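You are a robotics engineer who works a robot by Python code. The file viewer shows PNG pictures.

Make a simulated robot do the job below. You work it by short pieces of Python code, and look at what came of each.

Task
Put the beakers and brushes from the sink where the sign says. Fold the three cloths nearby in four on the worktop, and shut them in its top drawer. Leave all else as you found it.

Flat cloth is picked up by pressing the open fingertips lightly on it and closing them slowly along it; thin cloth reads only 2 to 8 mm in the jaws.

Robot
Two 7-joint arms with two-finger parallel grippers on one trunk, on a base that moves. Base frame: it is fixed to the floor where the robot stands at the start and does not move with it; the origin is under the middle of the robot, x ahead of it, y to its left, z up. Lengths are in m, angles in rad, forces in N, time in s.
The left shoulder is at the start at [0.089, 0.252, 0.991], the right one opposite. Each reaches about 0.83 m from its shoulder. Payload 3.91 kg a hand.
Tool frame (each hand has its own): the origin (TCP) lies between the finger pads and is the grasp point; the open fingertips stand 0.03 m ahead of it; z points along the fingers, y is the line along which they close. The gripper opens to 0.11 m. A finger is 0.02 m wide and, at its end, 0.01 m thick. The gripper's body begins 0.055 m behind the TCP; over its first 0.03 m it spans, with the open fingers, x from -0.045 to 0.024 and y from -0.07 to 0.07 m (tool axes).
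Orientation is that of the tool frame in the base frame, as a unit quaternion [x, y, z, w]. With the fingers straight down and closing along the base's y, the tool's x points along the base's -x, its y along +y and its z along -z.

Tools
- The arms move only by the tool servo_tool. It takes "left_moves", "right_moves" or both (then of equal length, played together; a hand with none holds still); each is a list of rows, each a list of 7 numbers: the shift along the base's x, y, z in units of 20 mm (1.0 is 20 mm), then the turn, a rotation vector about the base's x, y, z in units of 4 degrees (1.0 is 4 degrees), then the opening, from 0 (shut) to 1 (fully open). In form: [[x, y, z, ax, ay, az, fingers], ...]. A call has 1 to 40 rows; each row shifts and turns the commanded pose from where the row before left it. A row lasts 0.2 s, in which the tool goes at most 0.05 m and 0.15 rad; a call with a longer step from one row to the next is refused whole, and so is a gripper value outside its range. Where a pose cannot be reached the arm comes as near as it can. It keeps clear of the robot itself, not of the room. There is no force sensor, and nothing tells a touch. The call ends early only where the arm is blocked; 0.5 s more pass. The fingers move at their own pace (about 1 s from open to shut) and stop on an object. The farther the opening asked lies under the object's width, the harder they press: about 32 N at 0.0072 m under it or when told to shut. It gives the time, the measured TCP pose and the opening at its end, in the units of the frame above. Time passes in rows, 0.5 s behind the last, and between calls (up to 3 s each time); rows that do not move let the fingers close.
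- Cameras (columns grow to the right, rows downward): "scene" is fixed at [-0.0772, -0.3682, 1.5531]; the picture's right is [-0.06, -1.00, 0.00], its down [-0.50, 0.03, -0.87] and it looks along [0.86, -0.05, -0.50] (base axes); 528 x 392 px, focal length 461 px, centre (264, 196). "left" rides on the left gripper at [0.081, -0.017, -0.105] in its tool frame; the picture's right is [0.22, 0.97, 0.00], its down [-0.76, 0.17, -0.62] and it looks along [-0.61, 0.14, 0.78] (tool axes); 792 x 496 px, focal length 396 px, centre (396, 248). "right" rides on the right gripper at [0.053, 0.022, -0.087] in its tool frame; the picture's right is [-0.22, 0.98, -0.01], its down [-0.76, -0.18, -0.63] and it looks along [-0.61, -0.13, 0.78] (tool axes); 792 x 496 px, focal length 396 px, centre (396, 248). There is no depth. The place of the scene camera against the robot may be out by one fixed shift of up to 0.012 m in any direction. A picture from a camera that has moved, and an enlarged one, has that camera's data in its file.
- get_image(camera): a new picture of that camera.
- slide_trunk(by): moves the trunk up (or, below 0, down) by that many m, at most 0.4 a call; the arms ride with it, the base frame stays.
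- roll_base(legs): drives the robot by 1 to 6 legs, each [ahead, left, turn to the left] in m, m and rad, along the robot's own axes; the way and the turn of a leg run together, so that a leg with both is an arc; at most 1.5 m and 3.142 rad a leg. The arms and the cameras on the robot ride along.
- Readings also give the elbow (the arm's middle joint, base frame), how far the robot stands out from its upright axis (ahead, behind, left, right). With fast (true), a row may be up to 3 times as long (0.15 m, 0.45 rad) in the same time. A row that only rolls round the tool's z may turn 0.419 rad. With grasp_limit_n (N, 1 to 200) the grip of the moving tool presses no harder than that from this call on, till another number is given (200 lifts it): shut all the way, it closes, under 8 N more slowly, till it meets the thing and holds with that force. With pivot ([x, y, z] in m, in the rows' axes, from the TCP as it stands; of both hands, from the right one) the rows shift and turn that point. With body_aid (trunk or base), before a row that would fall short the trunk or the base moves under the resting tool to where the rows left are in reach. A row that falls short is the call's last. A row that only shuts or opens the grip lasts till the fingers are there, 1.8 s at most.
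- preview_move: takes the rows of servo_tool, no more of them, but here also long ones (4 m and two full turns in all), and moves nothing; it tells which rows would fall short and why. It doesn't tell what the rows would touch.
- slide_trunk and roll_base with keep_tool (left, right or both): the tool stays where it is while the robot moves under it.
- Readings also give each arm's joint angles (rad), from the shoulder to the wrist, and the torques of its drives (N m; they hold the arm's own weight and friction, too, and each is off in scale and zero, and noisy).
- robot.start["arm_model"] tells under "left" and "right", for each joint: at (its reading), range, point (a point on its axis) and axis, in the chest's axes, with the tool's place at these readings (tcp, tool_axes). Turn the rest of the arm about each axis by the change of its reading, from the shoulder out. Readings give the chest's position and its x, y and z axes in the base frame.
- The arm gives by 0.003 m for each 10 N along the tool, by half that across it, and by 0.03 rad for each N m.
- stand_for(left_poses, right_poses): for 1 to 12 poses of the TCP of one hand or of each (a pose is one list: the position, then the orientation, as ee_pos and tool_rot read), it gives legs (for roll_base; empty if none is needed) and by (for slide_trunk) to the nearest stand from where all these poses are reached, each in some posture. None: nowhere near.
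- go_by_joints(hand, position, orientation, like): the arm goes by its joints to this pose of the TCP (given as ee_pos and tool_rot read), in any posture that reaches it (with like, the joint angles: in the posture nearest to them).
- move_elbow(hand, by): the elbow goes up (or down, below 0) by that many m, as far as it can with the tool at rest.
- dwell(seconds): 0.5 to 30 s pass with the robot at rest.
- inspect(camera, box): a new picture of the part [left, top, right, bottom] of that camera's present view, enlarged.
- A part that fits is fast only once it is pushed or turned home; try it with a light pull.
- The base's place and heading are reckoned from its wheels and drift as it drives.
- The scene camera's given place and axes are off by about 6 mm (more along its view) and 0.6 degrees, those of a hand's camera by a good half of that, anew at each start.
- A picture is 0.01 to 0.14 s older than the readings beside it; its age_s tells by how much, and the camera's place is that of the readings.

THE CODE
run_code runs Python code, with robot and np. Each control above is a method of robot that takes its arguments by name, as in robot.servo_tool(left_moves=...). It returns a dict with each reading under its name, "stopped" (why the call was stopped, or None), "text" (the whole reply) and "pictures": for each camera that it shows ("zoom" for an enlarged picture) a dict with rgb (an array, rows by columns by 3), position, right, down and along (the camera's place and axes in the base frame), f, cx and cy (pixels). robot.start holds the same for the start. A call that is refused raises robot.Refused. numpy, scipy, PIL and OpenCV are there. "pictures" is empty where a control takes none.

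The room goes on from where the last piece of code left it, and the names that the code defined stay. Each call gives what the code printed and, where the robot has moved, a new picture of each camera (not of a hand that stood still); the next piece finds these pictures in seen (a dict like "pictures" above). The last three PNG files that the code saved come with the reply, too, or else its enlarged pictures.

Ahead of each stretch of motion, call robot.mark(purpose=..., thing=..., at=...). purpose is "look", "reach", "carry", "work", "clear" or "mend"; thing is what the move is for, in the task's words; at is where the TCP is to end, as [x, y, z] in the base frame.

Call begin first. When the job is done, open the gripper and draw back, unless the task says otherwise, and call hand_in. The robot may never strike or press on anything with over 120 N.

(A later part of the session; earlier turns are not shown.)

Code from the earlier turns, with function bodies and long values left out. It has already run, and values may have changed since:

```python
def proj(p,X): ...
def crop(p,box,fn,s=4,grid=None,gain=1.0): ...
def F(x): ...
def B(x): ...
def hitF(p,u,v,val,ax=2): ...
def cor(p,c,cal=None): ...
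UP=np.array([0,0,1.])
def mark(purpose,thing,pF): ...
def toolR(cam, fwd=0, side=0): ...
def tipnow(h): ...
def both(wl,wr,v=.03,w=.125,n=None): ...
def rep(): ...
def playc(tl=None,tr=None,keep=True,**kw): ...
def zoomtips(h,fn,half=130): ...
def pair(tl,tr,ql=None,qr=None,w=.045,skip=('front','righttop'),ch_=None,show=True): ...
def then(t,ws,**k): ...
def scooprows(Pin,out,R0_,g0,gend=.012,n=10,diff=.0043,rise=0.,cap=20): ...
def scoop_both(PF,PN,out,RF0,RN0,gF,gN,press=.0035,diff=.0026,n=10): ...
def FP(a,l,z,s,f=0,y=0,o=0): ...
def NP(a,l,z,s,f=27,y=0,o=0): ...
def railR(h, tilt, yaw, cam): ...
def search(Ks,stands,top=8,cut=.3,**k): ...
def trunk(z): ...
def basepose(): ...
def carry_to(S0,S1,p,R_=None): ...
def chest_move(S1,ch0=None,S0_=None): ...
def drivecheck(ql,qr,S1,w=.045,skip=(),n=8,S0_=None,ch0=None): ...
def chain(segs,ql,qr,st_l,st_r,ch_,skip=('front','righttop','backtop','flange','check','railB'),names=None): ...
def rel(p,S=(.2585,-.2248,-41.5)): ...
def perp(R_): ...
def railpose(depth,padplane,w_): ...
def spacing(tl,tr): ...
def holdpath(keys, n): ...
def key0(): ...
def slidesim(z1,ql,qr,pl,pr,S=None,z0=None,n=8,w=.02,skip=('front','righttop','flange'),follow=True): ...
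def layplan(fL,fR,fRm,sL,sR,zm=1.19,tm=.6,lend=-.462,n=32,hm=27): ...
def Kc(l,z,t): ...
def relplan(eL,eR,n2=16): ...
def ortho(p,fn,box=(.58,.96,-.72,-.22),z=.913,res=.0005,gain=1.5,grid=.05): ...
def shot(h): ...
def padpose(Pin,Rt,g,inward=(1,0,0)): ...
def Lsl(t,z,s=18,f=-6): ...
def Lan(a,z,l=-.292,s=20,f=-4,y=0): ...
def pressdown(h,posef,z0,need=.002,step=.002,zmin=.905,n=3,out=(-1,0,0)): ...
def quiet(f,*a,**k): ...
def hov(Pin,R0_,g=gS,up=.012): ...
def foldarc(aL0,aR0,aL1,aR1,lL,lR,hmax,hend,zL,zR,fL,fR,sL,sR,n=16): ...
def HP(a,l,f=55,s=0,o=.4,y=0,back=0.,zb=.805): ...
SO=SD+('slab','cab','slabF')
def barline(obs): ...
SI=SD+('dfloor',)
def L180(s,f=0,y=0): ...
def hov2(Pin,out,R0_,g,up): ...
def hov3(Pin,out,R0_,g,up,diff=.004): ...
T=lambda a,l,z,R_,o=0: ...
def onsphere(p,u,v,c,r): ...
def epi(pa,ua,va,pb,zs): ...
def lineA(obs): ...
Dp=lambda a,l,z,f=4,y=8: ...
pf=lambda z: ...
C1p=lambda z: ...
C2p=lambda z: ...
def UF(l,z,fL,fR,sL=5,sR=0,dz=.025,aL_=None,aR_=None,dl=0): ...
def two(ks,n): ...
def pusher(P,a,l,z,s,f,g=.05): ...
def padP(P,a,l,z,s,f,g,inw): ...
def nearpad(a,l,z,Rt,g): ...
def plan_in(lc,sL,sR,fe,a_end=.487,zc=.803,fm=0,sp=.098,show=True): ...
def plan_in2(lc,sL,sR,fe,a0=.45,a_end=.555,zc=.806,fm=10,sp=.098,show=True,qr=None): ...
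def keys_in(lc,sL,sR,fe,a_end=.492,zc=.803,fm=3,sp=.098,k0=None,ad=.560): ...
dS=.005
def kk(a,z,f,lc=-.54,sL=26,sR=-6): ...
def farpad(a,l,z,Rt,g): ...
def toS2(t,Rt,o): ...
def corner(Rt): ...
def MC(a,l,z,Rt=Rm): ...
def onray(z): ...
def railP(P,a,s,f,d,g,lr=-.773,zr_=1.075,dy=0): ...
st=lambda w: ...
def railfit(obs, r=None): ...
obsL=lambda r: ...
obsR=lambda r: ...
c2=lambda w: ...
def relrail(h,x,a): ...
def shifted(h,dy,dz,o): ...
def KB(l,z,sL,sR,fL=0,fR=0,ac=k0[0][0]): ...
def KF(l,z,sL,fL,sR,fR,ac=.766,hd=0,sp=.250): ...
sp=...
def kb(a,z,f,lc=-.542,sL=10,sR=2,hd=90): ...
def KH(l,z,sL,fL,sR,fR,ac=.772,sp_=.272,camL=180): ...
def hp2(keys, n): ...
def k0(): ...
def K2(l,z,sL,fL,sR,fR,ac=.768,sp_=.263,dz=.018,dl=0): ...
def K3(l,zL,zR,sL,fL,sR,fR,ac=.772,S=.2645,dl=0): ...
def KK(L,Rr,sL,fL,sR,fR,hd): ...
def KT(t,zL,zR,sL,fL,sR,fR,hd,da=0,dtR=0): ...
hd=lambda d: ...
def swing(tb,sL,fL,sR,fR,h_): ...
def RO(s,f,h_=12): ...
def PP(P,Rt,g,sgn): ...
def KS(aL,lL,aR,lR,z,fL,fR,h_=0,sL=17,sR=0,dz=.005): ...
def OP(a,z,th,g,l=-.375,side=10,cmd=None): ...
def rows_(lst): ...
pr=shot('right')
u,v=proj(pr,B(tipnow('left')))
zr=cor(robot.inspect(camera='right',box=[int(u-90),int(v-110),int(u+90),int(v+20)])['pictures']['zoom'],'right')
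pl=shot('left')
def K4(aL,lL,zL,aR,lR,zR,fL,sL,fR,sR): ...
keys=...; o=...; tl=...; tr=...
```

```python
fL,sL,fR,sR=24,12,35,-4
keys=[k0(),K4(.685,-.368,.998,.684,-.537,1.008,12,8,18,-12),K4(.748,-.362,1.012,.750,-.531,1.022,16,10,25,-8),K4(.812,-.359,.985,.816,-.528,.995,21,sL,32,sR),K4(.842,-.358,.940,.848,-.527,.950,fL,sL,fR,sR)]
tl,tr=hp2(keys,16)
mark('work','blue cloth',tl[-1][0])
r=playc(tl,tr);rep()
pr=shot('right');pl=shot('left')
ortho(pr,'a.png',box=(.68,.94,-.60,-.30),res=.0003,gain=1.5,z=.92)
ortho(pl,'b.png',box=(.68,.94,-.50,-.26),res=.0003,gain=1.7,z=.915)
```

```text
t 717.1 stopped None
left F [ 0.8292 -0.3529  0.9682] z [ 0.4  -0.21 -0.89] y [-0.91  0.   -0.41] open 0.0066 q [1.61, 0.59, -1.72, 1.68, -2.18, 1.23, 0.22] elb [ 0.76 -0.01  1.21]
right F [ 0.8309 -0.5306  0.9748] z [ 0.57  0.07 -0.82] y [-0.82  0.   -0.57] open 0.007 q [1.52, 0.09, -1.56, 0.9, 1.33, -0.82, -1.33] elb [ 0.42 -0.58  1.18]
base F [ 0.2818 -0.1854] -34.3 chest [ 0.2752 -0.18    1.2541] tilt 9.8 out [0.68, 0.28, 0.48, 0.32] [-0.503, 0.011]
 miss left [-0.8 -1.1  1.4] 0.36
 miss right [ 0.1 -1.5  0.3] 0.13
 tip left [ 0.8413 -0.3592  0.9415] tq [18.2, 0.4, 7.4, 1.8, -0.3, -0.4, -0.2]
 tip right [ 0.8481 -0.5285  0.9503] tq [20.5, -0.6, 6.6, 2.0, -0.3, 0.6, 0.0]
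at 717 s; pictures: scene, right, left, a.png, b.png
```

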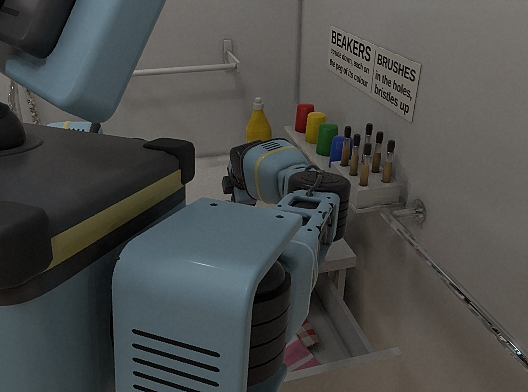

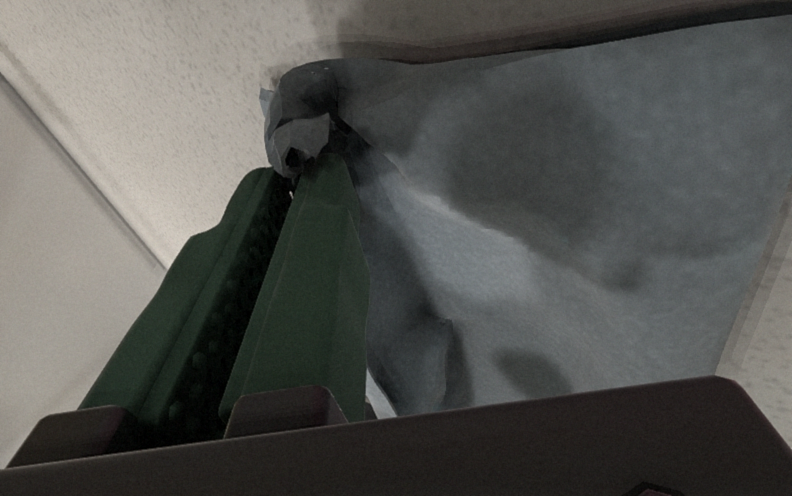

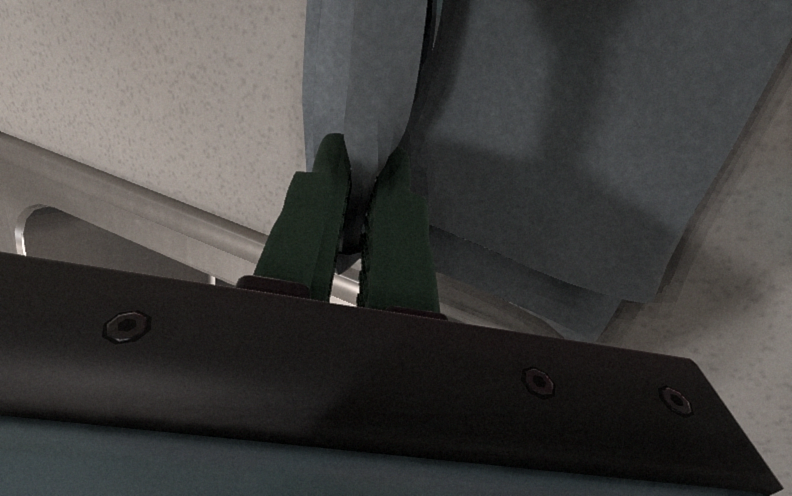

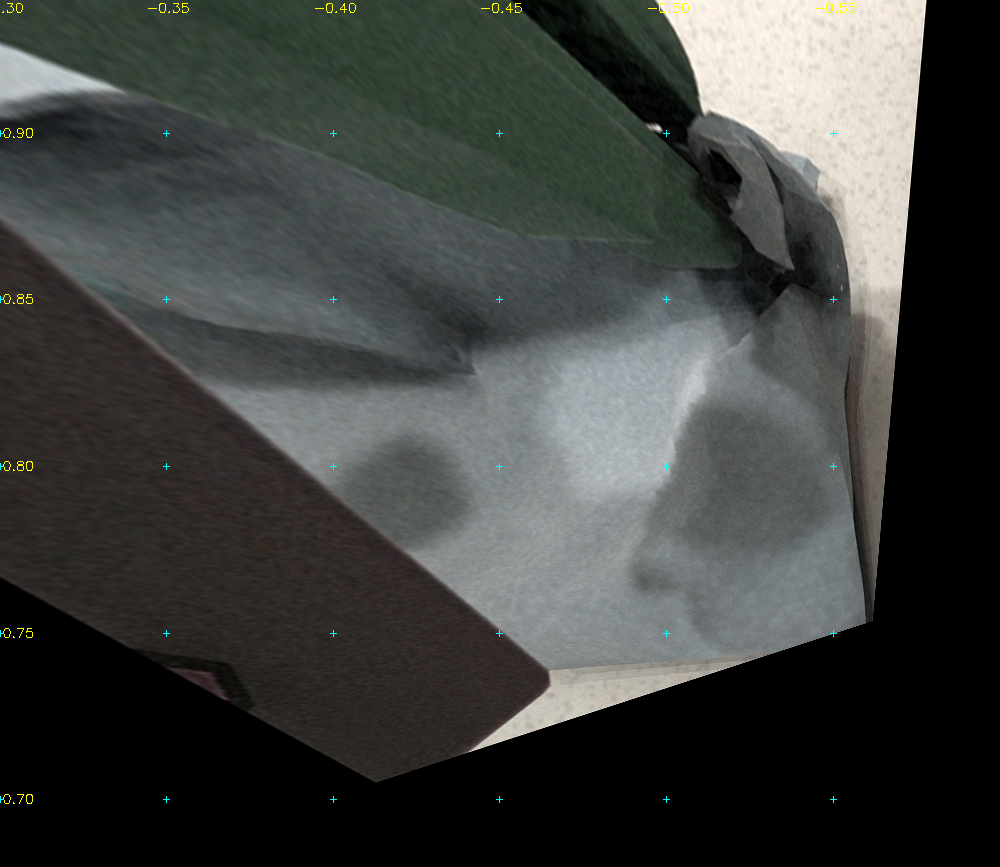

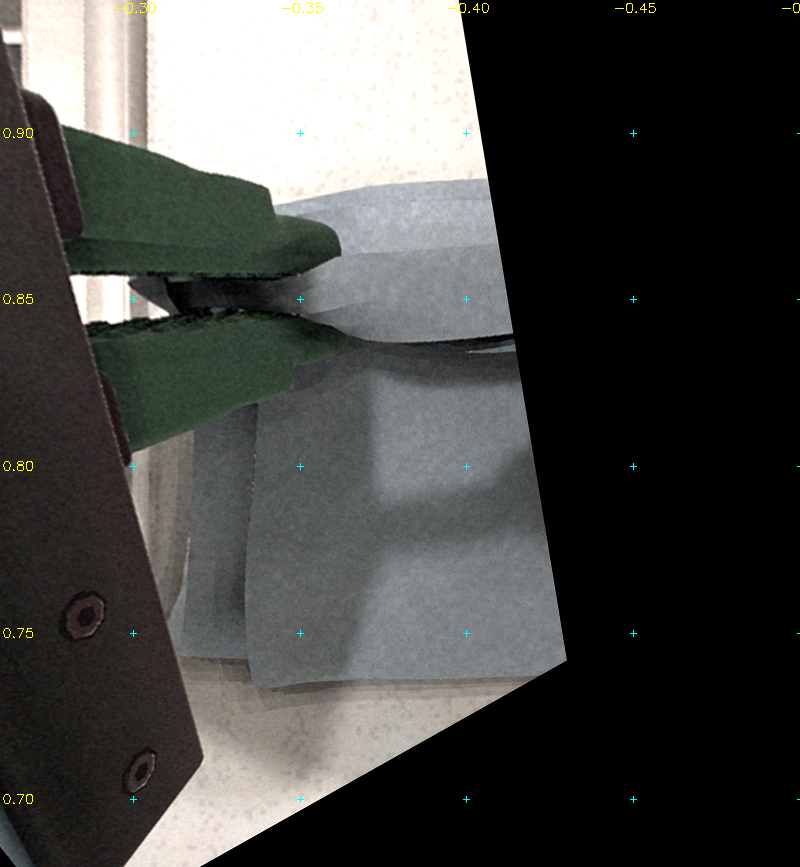

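```python
g_=.0275
RLr=toolR(-90,24,10);RRr=toolR(-90,36,-3)
tl,tr=both([(np.array([.845,-.358,.928]),RLr,0)],[(np.array([.850,-.527,.938]),RRr,0)],n=2)
tl+=then(tl,[nearpad(.838,-.358,.925,RLr,g_)],n=3);tr+=then(tr,[nearpad(.844,-.527,.935,RRr,g_)],n=3)
RRs=toolR(-90,40,-3)
tl+=then(tl,[nearpad(.886,-.358,.923,toolR(-90,24,8),g_)],n=5);tr+=then(tr,[nearpad(.880,-.527,.933,RRs,g_)],n=5)
tl+=then(tl,[nearpad(.882,-.356,.96,toolR(-90,22,12),g_)],n=2);tr+=then(tr,[nearpad(.872,-.527,.97,RRs,g_)],n=2)
wl=[(np.array([.80,-.340,.985]),toolR(-90,8,15),.04/.11)];wr=[(np.array([.80,-.527,.995]),toolR(-90,22,-5),.04/.11)]
tl+=then(tl,wl,n=4);tr+=then(tr,wr,n=4)
o=pair(tl,tr,skip=SO)
```

```text
left 16 [1.64, 0.71, -1.6, 1.76, -1.83, 1.24, 0.1] 0.086 ('tap1', 'fore', 11) b 0.199 mg 0.69 err 0.000 q4 1.42-1.76
right 16 [1.64, 0.14, -1.55, 1.01, 1.46, -1.13, -1.31] 0.096 ('block', 'fore', 0) b 0.133 mg 0.31 err 0.000 q4 0.56-1.01
 apart 0.055 at row 5
at 717 s; pictures: none, as the robot has not moved
```

```python
mark('clear','blue cloth',tl[-1][0])
r=playc(tl,tr);rep()
pr=shot('right');pl=shot('left')
ortho(pr,'a.png',box=(.68,.94,-.60,-.30),res=.0003,gain=1.5,z=.924)
ortho(pl,'b.png',box=(.68,.94,-.50,-.26),res=.0003,gain=1.7,z=.916)
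```

```text
t 721.3 stopped None
left F [ 0.7955 -0.3334  1.0147] z [ 0.13 -0.26 -0.96] y [-0.99  0.   -0.14] open 0.0397 q [1.66, 0.7, -1.62, 1.76, -1.82, 1.23, 0.1] elb [0.77 0.02 1.23]
right F [ 0.7896 -0.531   1.0238] z [ 0.37  0.09 -0.92] y [-0.93  0.01 -0.37] open 0.0402 q [1.64, 0.14, -1.55, 1.0, 1.47, -1.13, -1.31] elb [ 0.42 -0.6   1.22]
base F [ 0.2818 -0.1854] -34.3 chest [ 0.2753 -0.1803  1.2537] tilt 9.9 out [0.66, 0.28, 0.51, 0.34] [-0.503, 0.011]
 miss left [-0.5 -1.2  1. ] 0.24
 miss right [ 0.8 -1.3  1.1] 0.44
 tip left [ 0.7995 -0.3412  0.986 ] tq [17.4, -0.3, 7.6, 1.5, 0.0, -0.4, -0.3]
 tip right [ 0.8008 -0.5283  0.9961] tq [20.2, -1.2, 7.6, 1.4, -0.1, 0.4, -0.1]
at 721 s; pictures: scene, right, left, a.png, b.png
```

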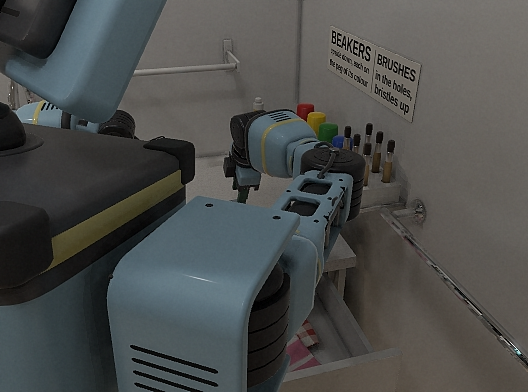

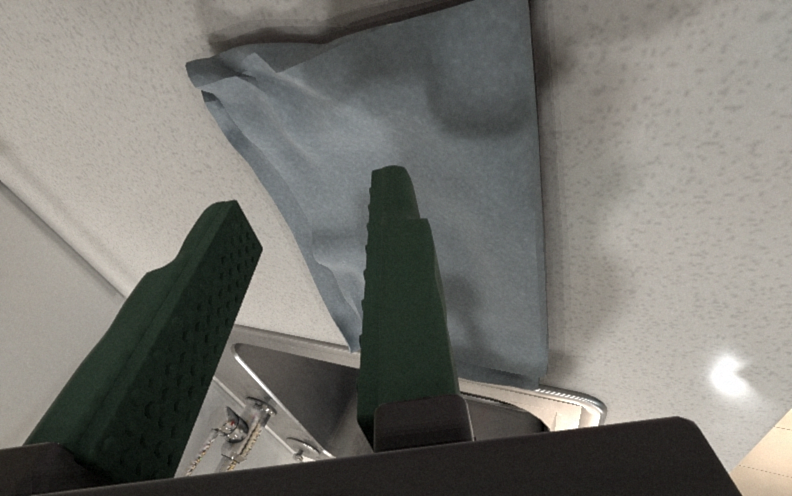

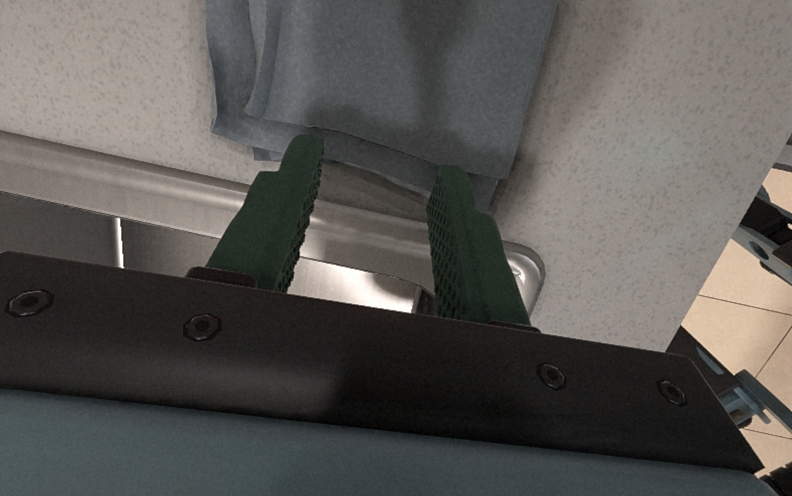

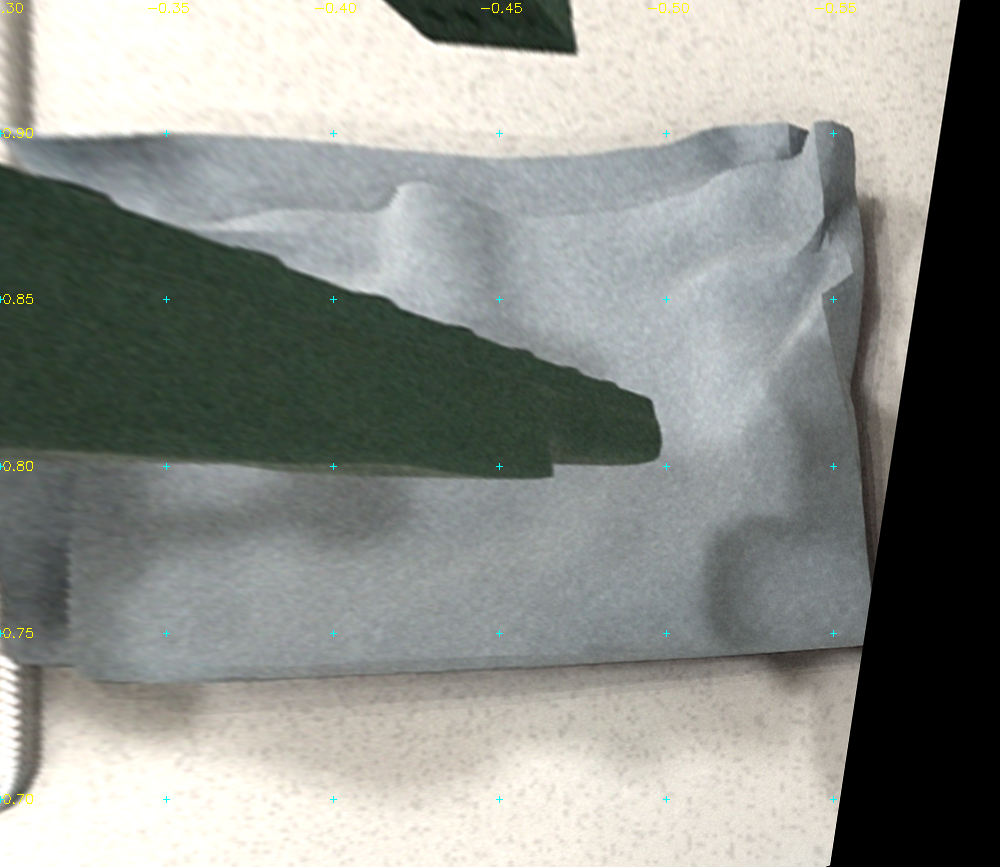

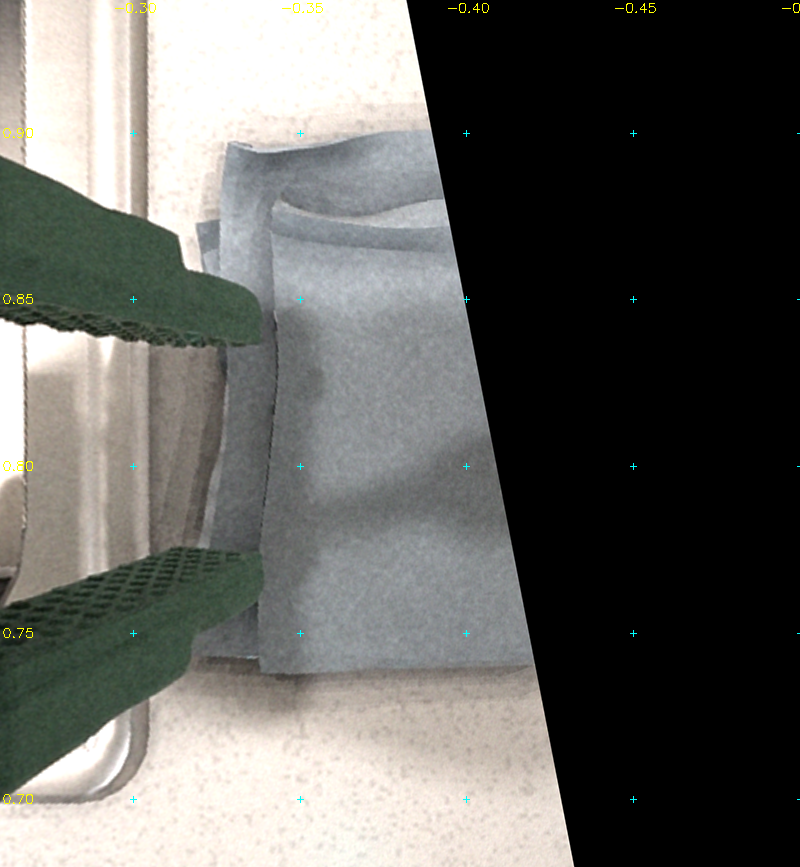

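```python
print(dS,sp)
RL3=toolR(-90,0,3);RR3=toolR(-90,0,-2)
PL=np.array([.780,-.327,.9125]);PR=np.array([.784,-.535,.9210]);out_=(-1,0,0)
hl,hr=both([hov3(PL,out_,RL3,.05,.022,.0035)],[hov3(PR,out_,RR3,.05,.022,.005)])
o=pair(hl,hr,skip=SO)
a_=scooprows(PL-UP*.0025,out_,RL3,.05,gend=.008,n=11,diff=.0035,rise=.0005);b_=scooprows(PR-UP*.0025,out_,RR3,.05,gend=.008,n=11,diff=.005,rise=.0005)
o=pair(hl+a_,hr+b_,skip=SO)
```

```text
0.005 0.1813338357836176
left 4 [1.62, 0.59, -1.7, 1.72, -1.78, 1.35, 0.19] 0.098 ('tap1', 'fore', 0) b 0.207 mg 0.65 err 0.000 q4 1.72-1.76
right 4 [1.6, 0.03, -1.62, 0.8, 1.52, -1.34, -1.39] 0.100 ('brush_Fn', 'fore', 0) b 0.142 mg 0.43 err 0.000 q4 0.80-0.98
 apart 0.069 at row 3
left 16 [1.61, 0.56, -1.79, 1.77, -2.05, 1.35, 0.34] 0.098 ('tap1', 'fore', 0) b 0.203 mg 0.65 err 0.000 q4 1.69-1.77
right 16 [1.55, 0.15, -1.64, 1.03, 1.38, -1.04, -1.26] 0.086 ('block', 'fore', 12) b 0.141 mg 0.41 err 0.000 q4 0.75-1.03
 apart 0.069 at row 5
at 721 s; pictures: none, as the robot has not moved
```

```python
mark('reach','blue cloth',hl[-1][0])
r=playc(hl,hr);rep()
pr=shot('right');pl=shot('left')
ortho(pr,'a.png',box=(.70,.84,-.60,-.46),res=.0002,gain=1.6,z=.923,grid=.01)
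ortho(pl,'b.png',box=(.70,.84,-.40,-.28),res=.00017,gain=1.9,z=.913,grid=.01)
```

```text
t 723.0 stopped None
left F [ 0.7526 -0.3262  0.9639] z [ 0.06 -0.06 -1.  ] y [-1.    0.01 -0.07] open 0.0526 q [1.61, 0.59, -1.69, 1.73, -1.78, 1.36, 0.18] elb [ 0.76 -0.01  1.21]
right F [ 0.7566 -0.5373  0.971 ] z [ 0.09  0.03 -1.  ] y [-1.    0.   -0.09] open 0.0499 q [1.6, 0.02, -1.6, 0.79, 1.51, -1.35, -1.4] elb [ 0.43 -0.57  1.2 ]
base F [ 0.2818 -0.1855] -34.3 chest [ 0.2754 -0.1803  1.2537] tilt 9.9 out [0.65, 0.28, 0.48, 0.31] [-0.503, 0.011]
 miss left [-0.5 -0.8  1.1] 0.53
 miss right [ 0.3 -1.3  0.5] 0.26
 tip left [ 0.7545 -0.328   0.934 ] tq [18.3, 0.4, 7.9, 1.9, 0.0, -0.3, -0.2]
 tip right [ 0.7593 -0.5363  0.9411] tq [20.3, -1.4, 6.4, 1.5, -0.2, 0.2, -0.0]
at 723 s; pictures: scene, right, left, a.png, b.png
```

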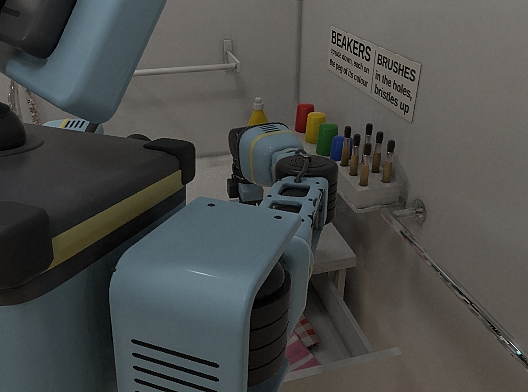

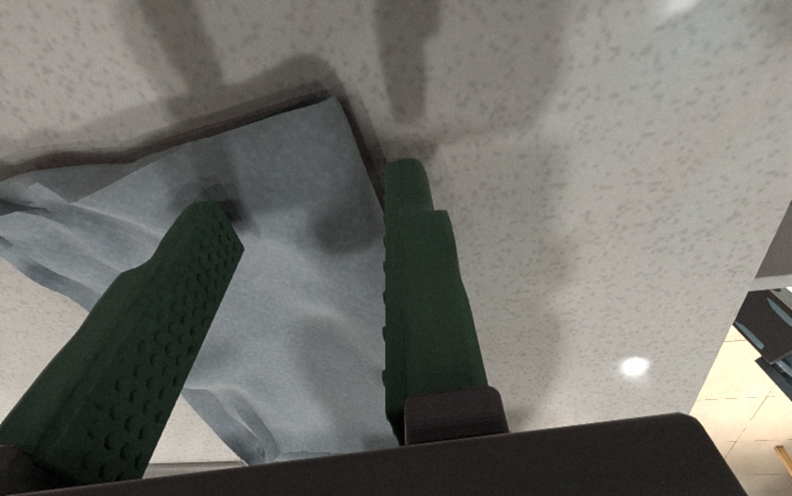

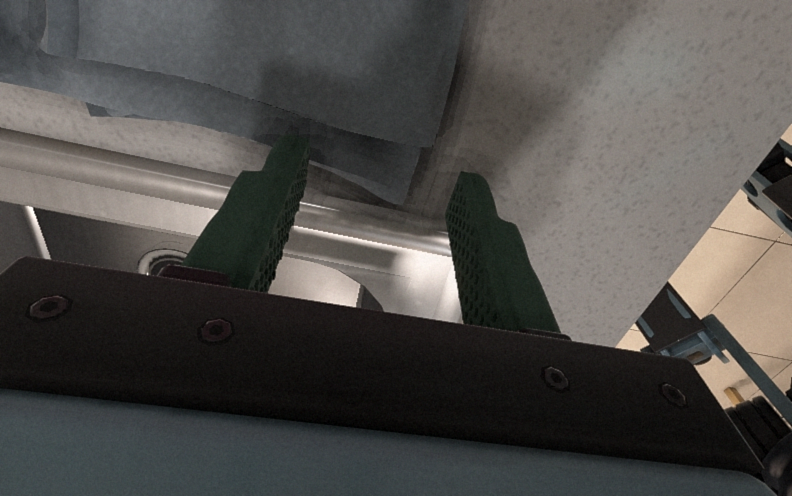

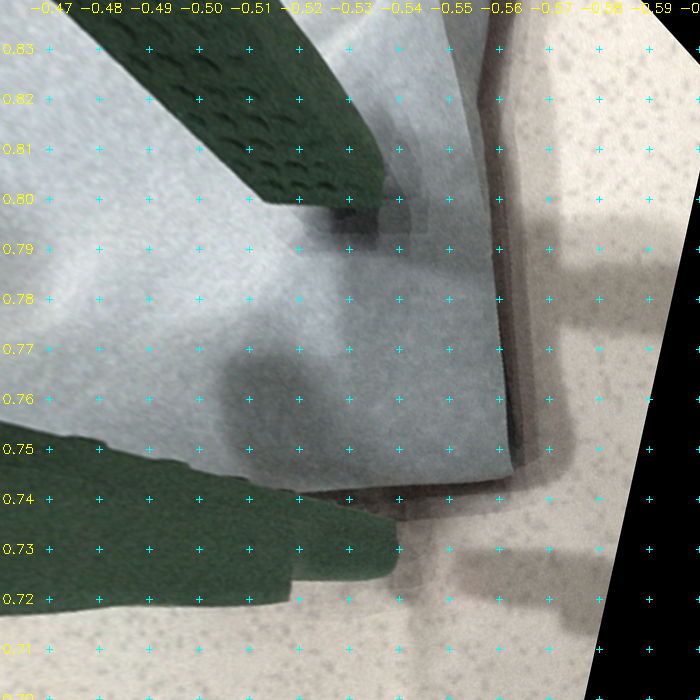

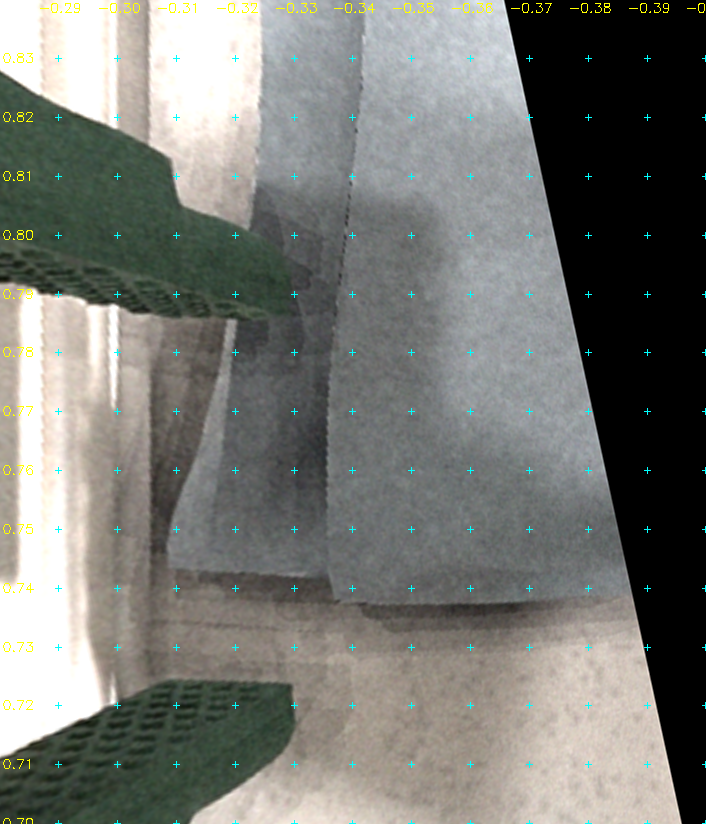

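```python
PL=np.array([.780,-.3272,.9125]);PR=np.array([.782,-.536,.9210])
tl,tr=both([hov3(PL,out_,RL3,.05,-.0025,.0035)],[hov3(PR,out_,RR3,.05,-.0025,.005)],n=4)
a_=scooprows(PL-UP*.0025,out_,RL3,.05,gend=.008,n=11,diff=.0035,rise=.0005);b_=scooprows(PR-UP*.0025,out_,RR3,.05,gend=.008,n=11,diff=.005,rise=.0005)
tl+=a_;tr+=b_
mark('reach','blue cloth',tl[-1][0])
r=playc(tl,tr);rep()
_=zoomtips('left','a.png',130);_=zoomtips('right','b.png',130)
```

```text
t 731.3 stopped None
left F [ 0.7632 -0.3269  0.942 ] z [ 0.29 -0.06 -0.96] y [-0.96  0.   -0.29] open 0.0082 q [1.6, 0.56, -1.77, 1.77, -2.05, 1.36, 0.33] elb [ 0.76 -0.02  1.2 ]
right F [ 0.7684 -0.538   0.9496] z [ 0.35  0.03 -0.94] y [-0.94  0.   -0.35] open 0.0042 q [1.56, 0.16, -1.64, 1.04, 1.38, -1.04, -1.25] elb [ 0.41 -0.6   1.18]
base F [ 0.2818 -0.1855] -34.3 chest [ 0.2739 -0.1799  1.2537] tilt 9.8 out [0.65, 0.28, 0.47, 0.35] [-0.503, 0.011]
 miss left [-4.3 -1.2  4. ] 0.43
 miss right [ 0.4 -1.   3.8] 0.54
 tip left [ 0.7718 -0.3286  0.9133] tq [17.1, 2.5, 6.0, -0.9, -1.2, -0.0, -0.3]
 tip right [ 0.7789 -0.537   0.9215] tq [17.0, -1.1, 5.8, 1.6, 0.0, -0.0, -0.1]
at 731 s; pictures: scene, right, left, a.png, b.png
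```

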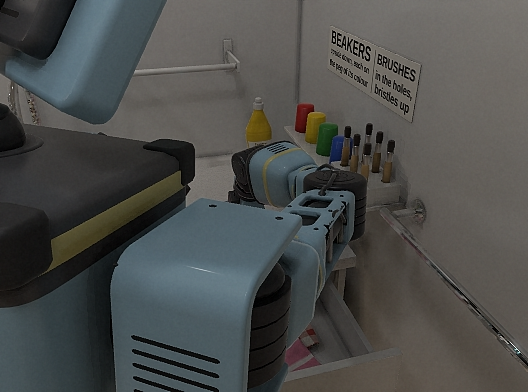

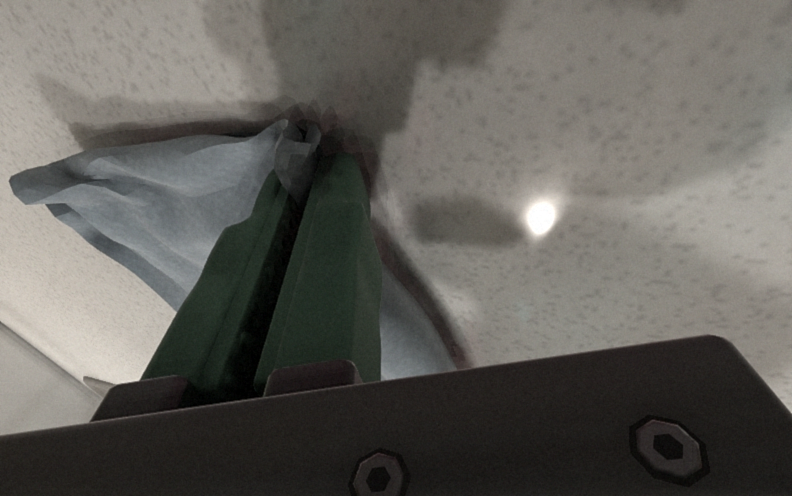

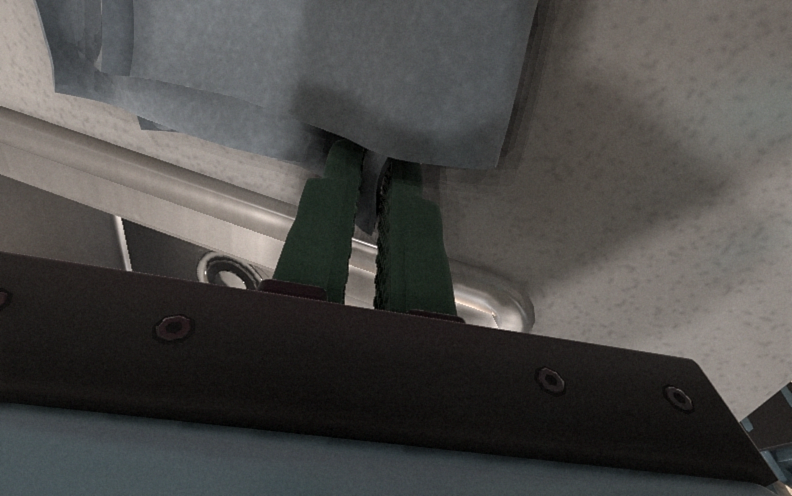

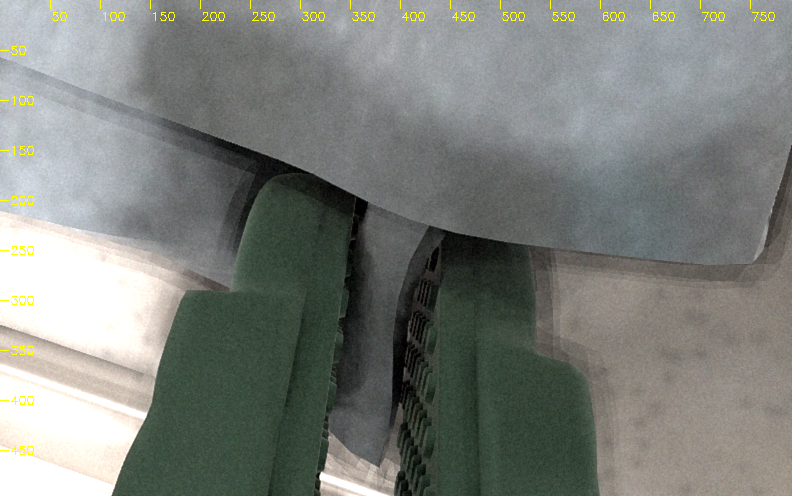

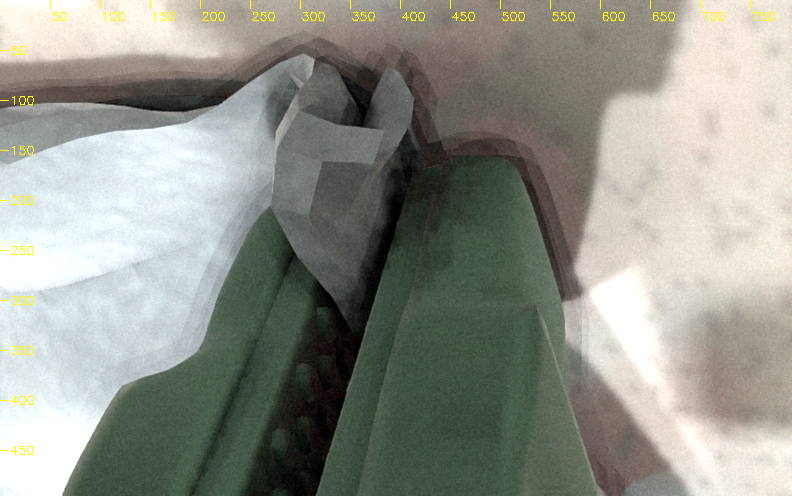

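```python
pl=shot('left');print(F(np.array(pl['position'])))
for uv in[(498,168),(450,166),(400,160),(360,146),(325,130),(250,108),(520,80),(540,0)]:print(uv,[hitF(pl,*uv,z_) for z_ in(.914,.922,.93)])
ortho(pl,'b.png',box=(.70,.92,-.42,-.28),res=.00022,gain=1.9,z=.918,grid=.01)
```

```text
[ 0.7423 -0.3878  1.0382]
(498, 168) [array([ 0.7324, -0.3442,  0.914 ]), array([ 0.733, -0.347,  0.922]), array([ 0.7337, -0.3498,  0.93  ])]
(450, 166) [array([ 0.747 , -0.3401,  0.914 ]), array([ 0.7467, -0.3431,  0.922 ]), array([ 0.7464, -0.3462,  0.93  ])]
(400, 160) [array([ 0.7636, -0.3368,  0.914 ]), array([ 0.7622, -0.3401,  0.922 ]), array([ 0.7609, -0.3434,  0.93  ])]
(360, 146) [array([ 0.7781, -0.3372,  0.914 ]), array([ 0.7758, -0.3405,  0.922 ]), array([ 0.7735, -0.3437,  0.93  ])]
(325, 130) [array([ 0.7911, -0.3389,  0.914 ]), array([ 0.7879, -0.342 ,  0.922 ]), array([ 0.7848, -0.3452,  0.93  ])]
(250, 108) [array([ 0.8192, -0.3383,  0.914 ]), array([ 0.8142, -0.3415,  0.922 ]), array([ 0.8093, -0.3446,  0.93  ])]
(520, 80) [array([ 0.7357, -0.3702,  0.914 ]), array([ 0.7361, -0.3713,  0.922 ]), array([ 0.7365, -0.3725,  0.93  ])]
(540, 0) [array([ 0.7381, -0.3892,  0.914 ]), array([ 0.7383, -0.3891,  0.922 ]), array([ 0.7386, -0.389 ,  0.93  ])]
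at 731 s; pictures: b.png
```

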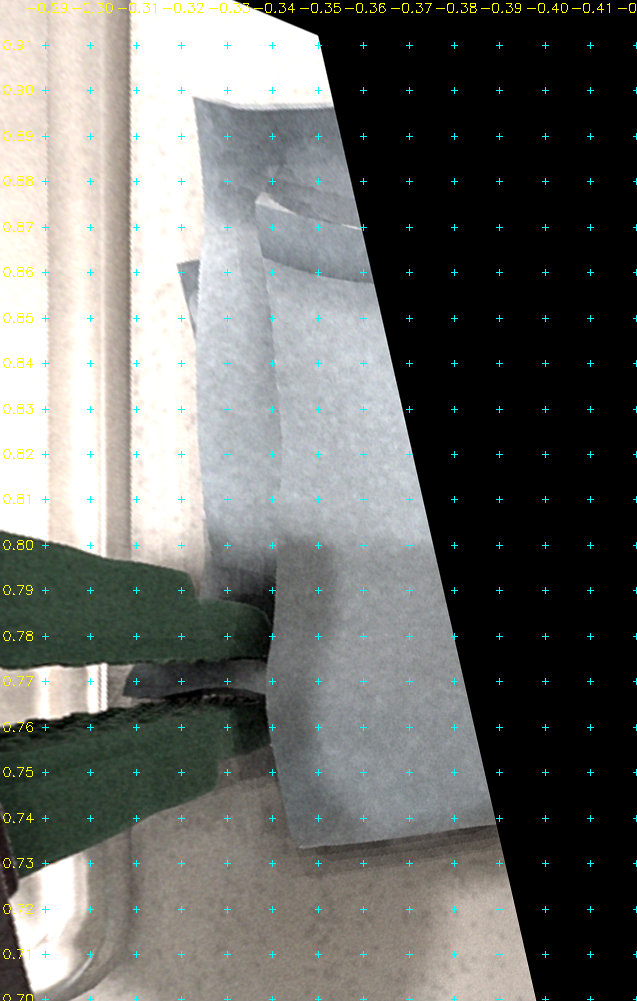

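```python
g3=.054
P0=np.array([.778,-.3272,.915]);PL=np.array([.779,-.3408,.9143])
tl=both([hov3(P0,out_,RL3,.030,0,.003)],None,n=2)[0]
tl+=then(tl,[hov3(P0+[.002,0,0],out_,RL3,g3,.024,.004)],n=3)
tl+=then(tl,[hov3(PL+[.002,0,0],out_,RL3,g3,.022,.005)],n=2)
tl+=then(tl,[hov3(PL,out_,RL3,g3,-.0025,.005)],n=3)
tl+=scooprows(PL-UP*.0025,out_,RL3,g3,gend=.008,n=12,diff=.005,rise=.0005)
o=pair(tl,None,skip=SO);assert o['dd']>.03 and o['left']['err']<.002
mark('mend','blue cloth',tl[-1][0])
r=playc(tl,None);rep()
_=zoomtips('left','a.png',130)
pl=shot('left');ortho(pl,'b.png',box=(.70,.92,-.42,-.28),res=.00022,gain=1.9,z=.918,grid=.01)
```

```text
left 23 [1.61, 0.51, -1.8, 1.74, -2.1, 1.37, 0.37] 0.104 ('dL', 'hand', 9) b 0.197 mg 0.64 err 0.000 q4 1.66-1.74
right 23 [1.55, 0.16, -1.64, 1.03, 1.38, -1.04, -1.26] 0.086 ('block', 'fore', 0) b 0.154 mg 0.56 err 0.000 q4 1.03-1.03
 apart 0.057 at row 17
t 740.8 stopped None
left F [ 0.7625 -0.3398  0.9423] z [ 0.34 -0.06 -0.94] y [-0.94  0.   -0.34] open 0.0077 q [1.62, 0.51, -1.8, 1.76, -2.09, 1.37, 0.37] elb [ 0.76 -0.04  1.21]
right F [ 0.7692 -0.538   0.9495] z [ 0.35  0.03 -0.94] y [-0.94  0.   -0.35] open 0.0042 q [1.56, 0.16, -1.64, 1.04, 1.38, -1.04, -1.25] elb [ 0.41 -0.6   1.19]
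base F [ 0.2818 -0.1855] -34.3 chest [ 0.2743 -0.18    1.2538] tilt 9.8 out [0.65, 0.28, 0.46, 0.35] [-0.503, 0.011]
 miss left [-2.5 -0.6  3.2] 0.32
 tip left [ 0.7727 -0.3415  0.9141] tq [17.6, 1.8, 5.9, -0.2, -0.7, -0.0, -0.3]
 tip right [ 0.7797 -0.537   0.9214] tq [17.0, -0.8, 5.6, 1.5, 0.0, -0.1, -0.0]
at 741 s; pictures: scene, left, a.png, b.png
```

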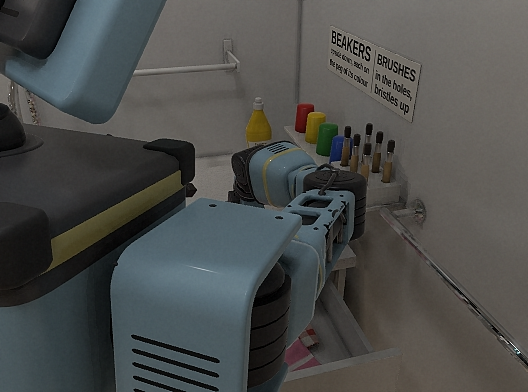

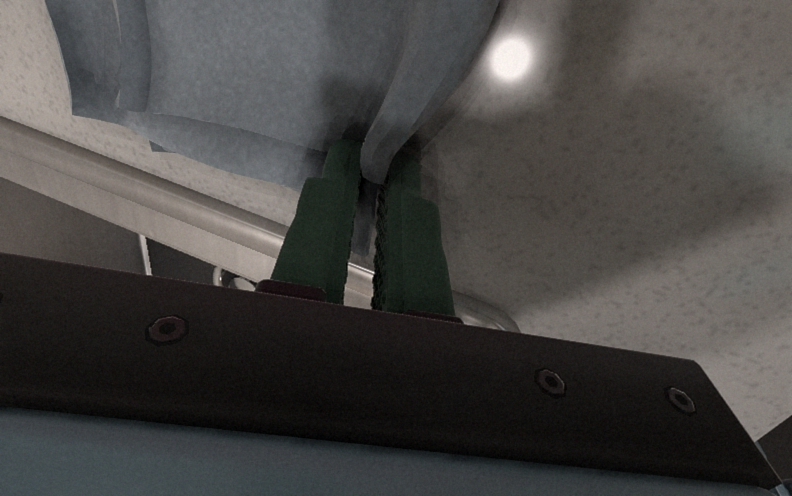

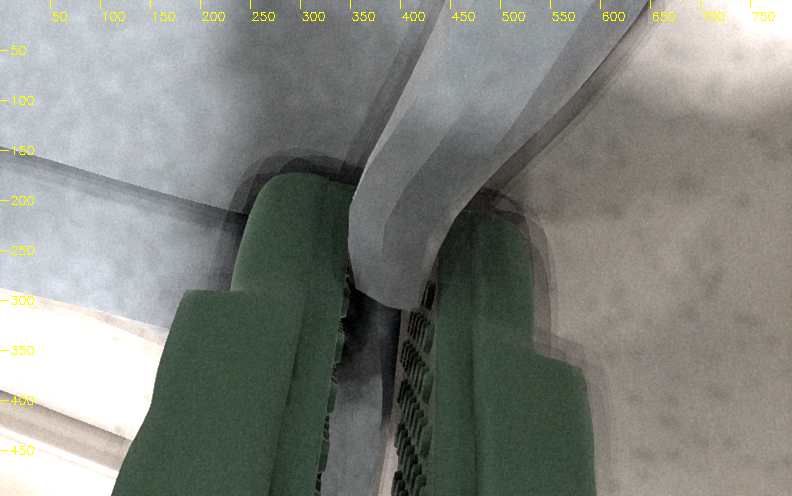

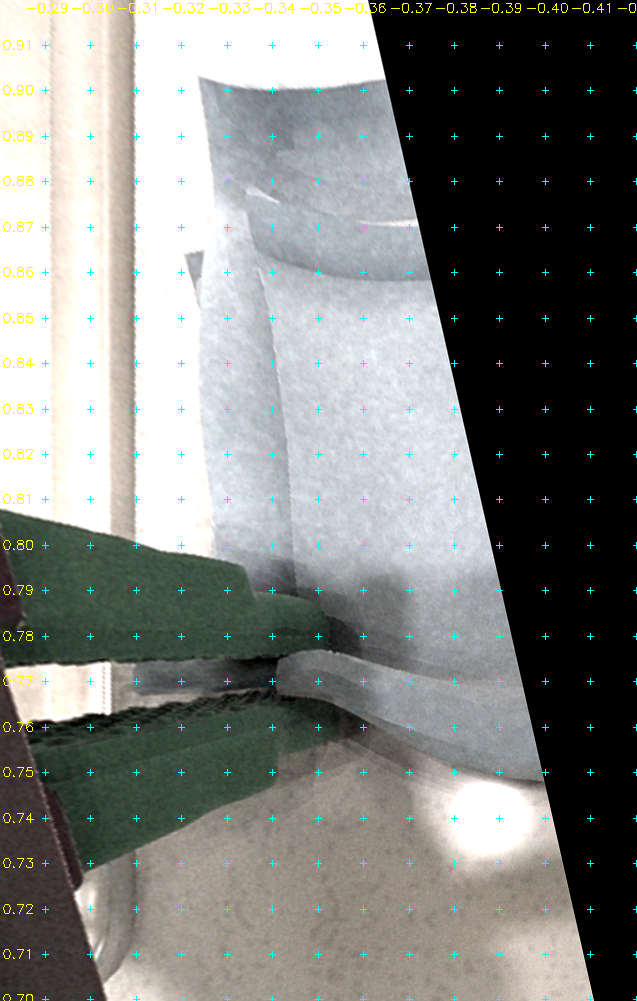

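```python
k_=key0();sp=k_[2];print(k_[:3])
def KB(a,z,f,lc=-.548,sL=7,sR=2): return (np.array([a,lc+sp/2,z]),toolR(-90,f,sL),np.array([a,lc-sp/2,z+.0065]),toolR(-90,f,sR))
keysA=[k0(),KB(.755,.945,18,-.445,4,-2),KB(.705,.995,14,-.475,6,0),KB(.66,1.018,10,-.505)]
keysB=[keysA[-1],KB(.60,1.016,8,-.54),KB(.566,.990,6),KB(.560,.94,5),KB(.560,.918,4),KB(.538,.888,2),KB(.503,.852,0)]
keysC=[keysB[-1],KB(.470,.826,-5)]
tA=hp2(keysA,11);tB=hp2(keysB,15);tC=hp2(keysC,4)
o=pair(tA[0],tA[1],skip=SO)
o=pair(tA[0]+tB[0]+tC[0],tA[1]+tB[1]+tC[1],skip=SI)
print(SI,SO)
```

```text
(array([ 0.77674123, -0.4384    ,  0.91428192]), np.float64(90.88050106096622), np.float64(0.19533798913677802))
left 11 [1.73, 0.34, -1.61, 1.82, -1.81, 1.51, 0.51] 0.104 ('tap1', 'elbow', 0) b 0.171 mg 0.49 err 0.000 q4 1.77-1.85
right 11 [1.77, 0.5, -1.63, 1.49, 1.5, -1.37, -1.17] 0.059 ('block', 'hand', 10) b 0.158 mg 0.59 err 0.000 q4 1.09-1.49
 apart 0.058 at row 0
left 30 [1.33, -0.01, -1.79, 1.6, -2.01, 1.24, 0.72] 0.004 ('slab', 'hand', 0) b 0.129 mg 0.39 err 0.000 q4 1.60-1.85
right 30 [1.5, 0.82, -1.85, 1.73, 1.32, -1.25, -1.18] 0.010 ('slab', 'hand', 0) b 0.158 mg 0.59 err 0.000 q4 1.09-1.73
 apart 0.058 at row 0
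('front', 'righttop', 'flange', 'floor', 'lefttop', 'dfloor') ('front', 'righttop', 'flange', 'floor', 'lefttop', 'slab', 'cab', 'slabF')
at 741 s; pictures: none, as the robot has not moved
```

```python
oA=pair(tA[0],tA[1],skip=SO,show=False)
oB=pair(tB[0]+tC[0],tB[1]+tC[1],oA['left']['q'],oA['right']['q'],skip=SI)
assert min(oB['left']['d'],oB['right']['d'])>.006
mark('carry','blue cloth',tC[0][-1][0])
r=playc(*tA)
pl=cor(r['pictures']['left'],'left') if 'left' in r['pictures'] else shot('left')
crop(pl,(230,60,520,330),'a.png',3,None,2.0)
```

```text
left 19 [1.33, -0.01, -1.79, 1.6, -2.01, 1.24, 0.72] 0.014 ('slab', 'hand', 9) b 0.129 mg 0.39 err 0.000 q4 1.60-1.80
right 19 [1.5, 0.82, -1.85, 1.73, 1.32, -1.25, -1.18] 0.018 ('shelf', 'hand', 8) b 0.197 mg 0.61 err 0.000 q4 1.52-1.73
 apart 0.060 at row 12
t 743.5 stopped None
left F [ 0.6538 -0.4049  1.0481] z [ 0.17 -0.12 -0.98] y [-0.99  0.   -0.17] open 0.0067 q [1.74, 0.33, -1.61, 1.82, -1.8, 1.51, 0.51] elb [ 0.75 -0.1   1.25]
right F [ 0.6558 -0.6025  1.0547] z [ 0.18 -0.03 -0.98] y [-0.98  0.   -0.18] open 0.0037 q [1.76, 0.51, -1.62, 1.49, 1.49, -1.38, -1.17] elb [ 0.33 -0.68  1.25]
base F [ 0.2818 -0.1855] -34.3 chest [ 0.2754 -0.1802  1.2539] tilt 9.9 out [0.6, 0.28, 0.38, 0.46] [-0.503, 0.011]
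 miss left [-1.  -1.2  0.8] 0.29
 miss right [ 1.  -0.9  0.7] 0.33
at 744 s; pictures: scene, right, left, a.png
```

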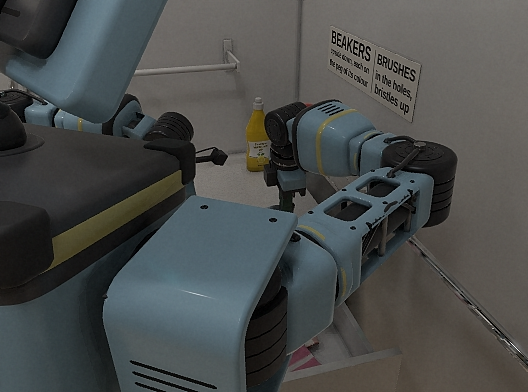

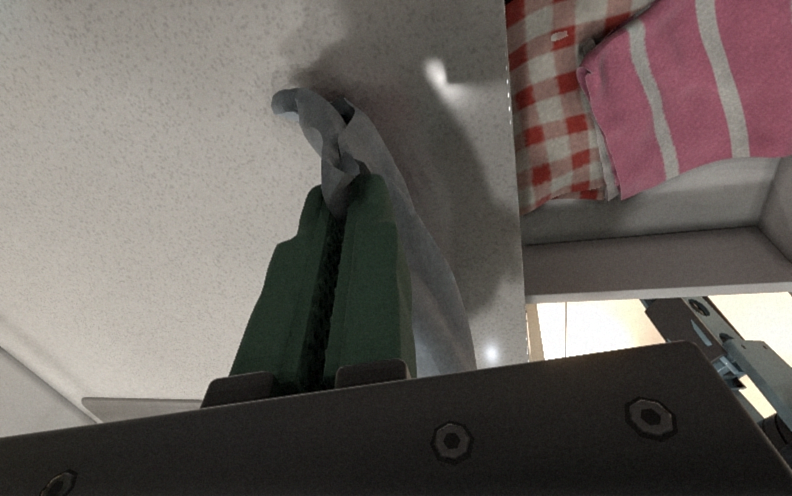

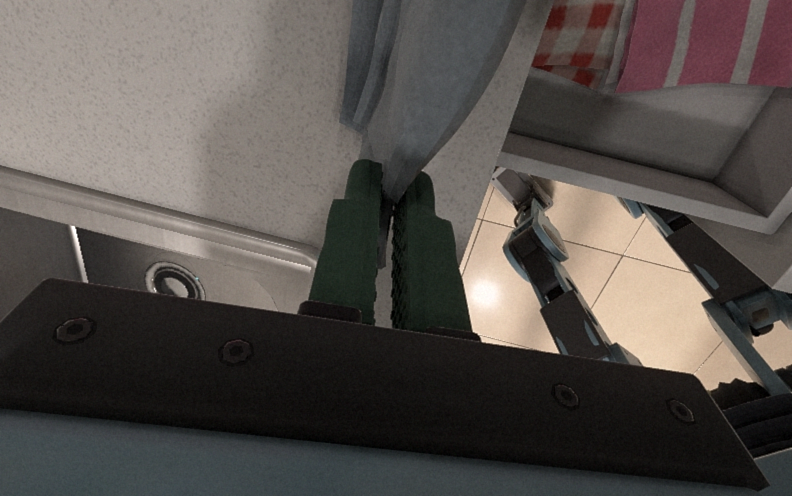

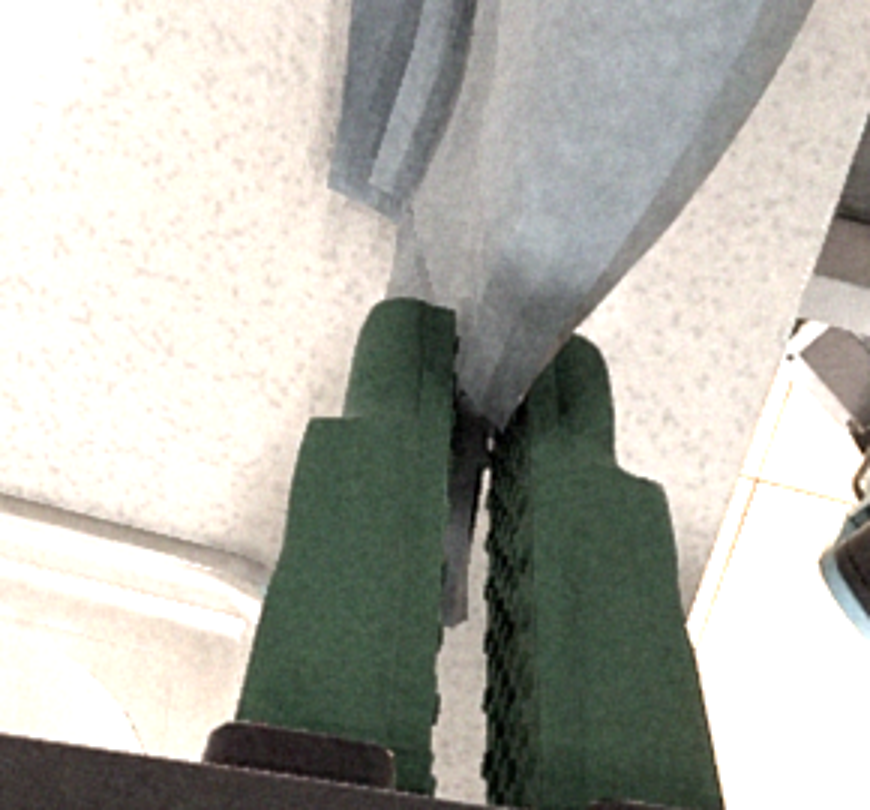

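```python
r=playc(*tB);rep()
pr=shot('right');pl=shot('left')
ortho(pr,'a.png',box=(.38,.66,-.72,-.40),res=.0004,gain=1.8,z=.81)
ortho(pl,'b.png',box=(.38,.66,-.60,-.38),res=.0004,gain=2,z=.805)
```

```text
t 747.0 stopped None
left F [ 0.5025 -0.4475  0.8825] z [ 0.   -0.12 -0.99] y [-1.    0.01 -0.  ] open 0.0066 q [1.4, 0.02, -1.78, 1.64, -2.01, 1.3, 0.73] elb [ 0.68 -0.18  1.13]
right F [ 0.504  -0.6466  0.8891] z [-0.   -0.03 -1.  ] y [-1.  0.  0.] open 0.0037 q [1.54, 0.81, -1.81, 1.73, 1.32, -1.23, -1.18] elb [ 0.23 -0.72  1.19]
base F [ 0.2818 -0.1855] -34.3 chest [ 0.2751 -0.1799  1.2544] tilt 9.8 out [0.5, 0.28, 0.31, 0.55] [-0.503, 0.011]
 miss left [-0.5 -0.8  0.7] 0.37
 miss right [ 1.  -2.   0.6] 0.19
 tip left [ 0.5025 -0.4512  0.8527] tq [16.3, -1.9, 7.2, 3.1, 0.2, -0.4, -0.4]
 tip right [ 0.504  -0.6476  0.8591] tq [15.5, 0.5, 8.0, 2.0, -0.0, -0.1, -0.0]
at 747 s; pictures: scene, right, left, a.png, b.png
```

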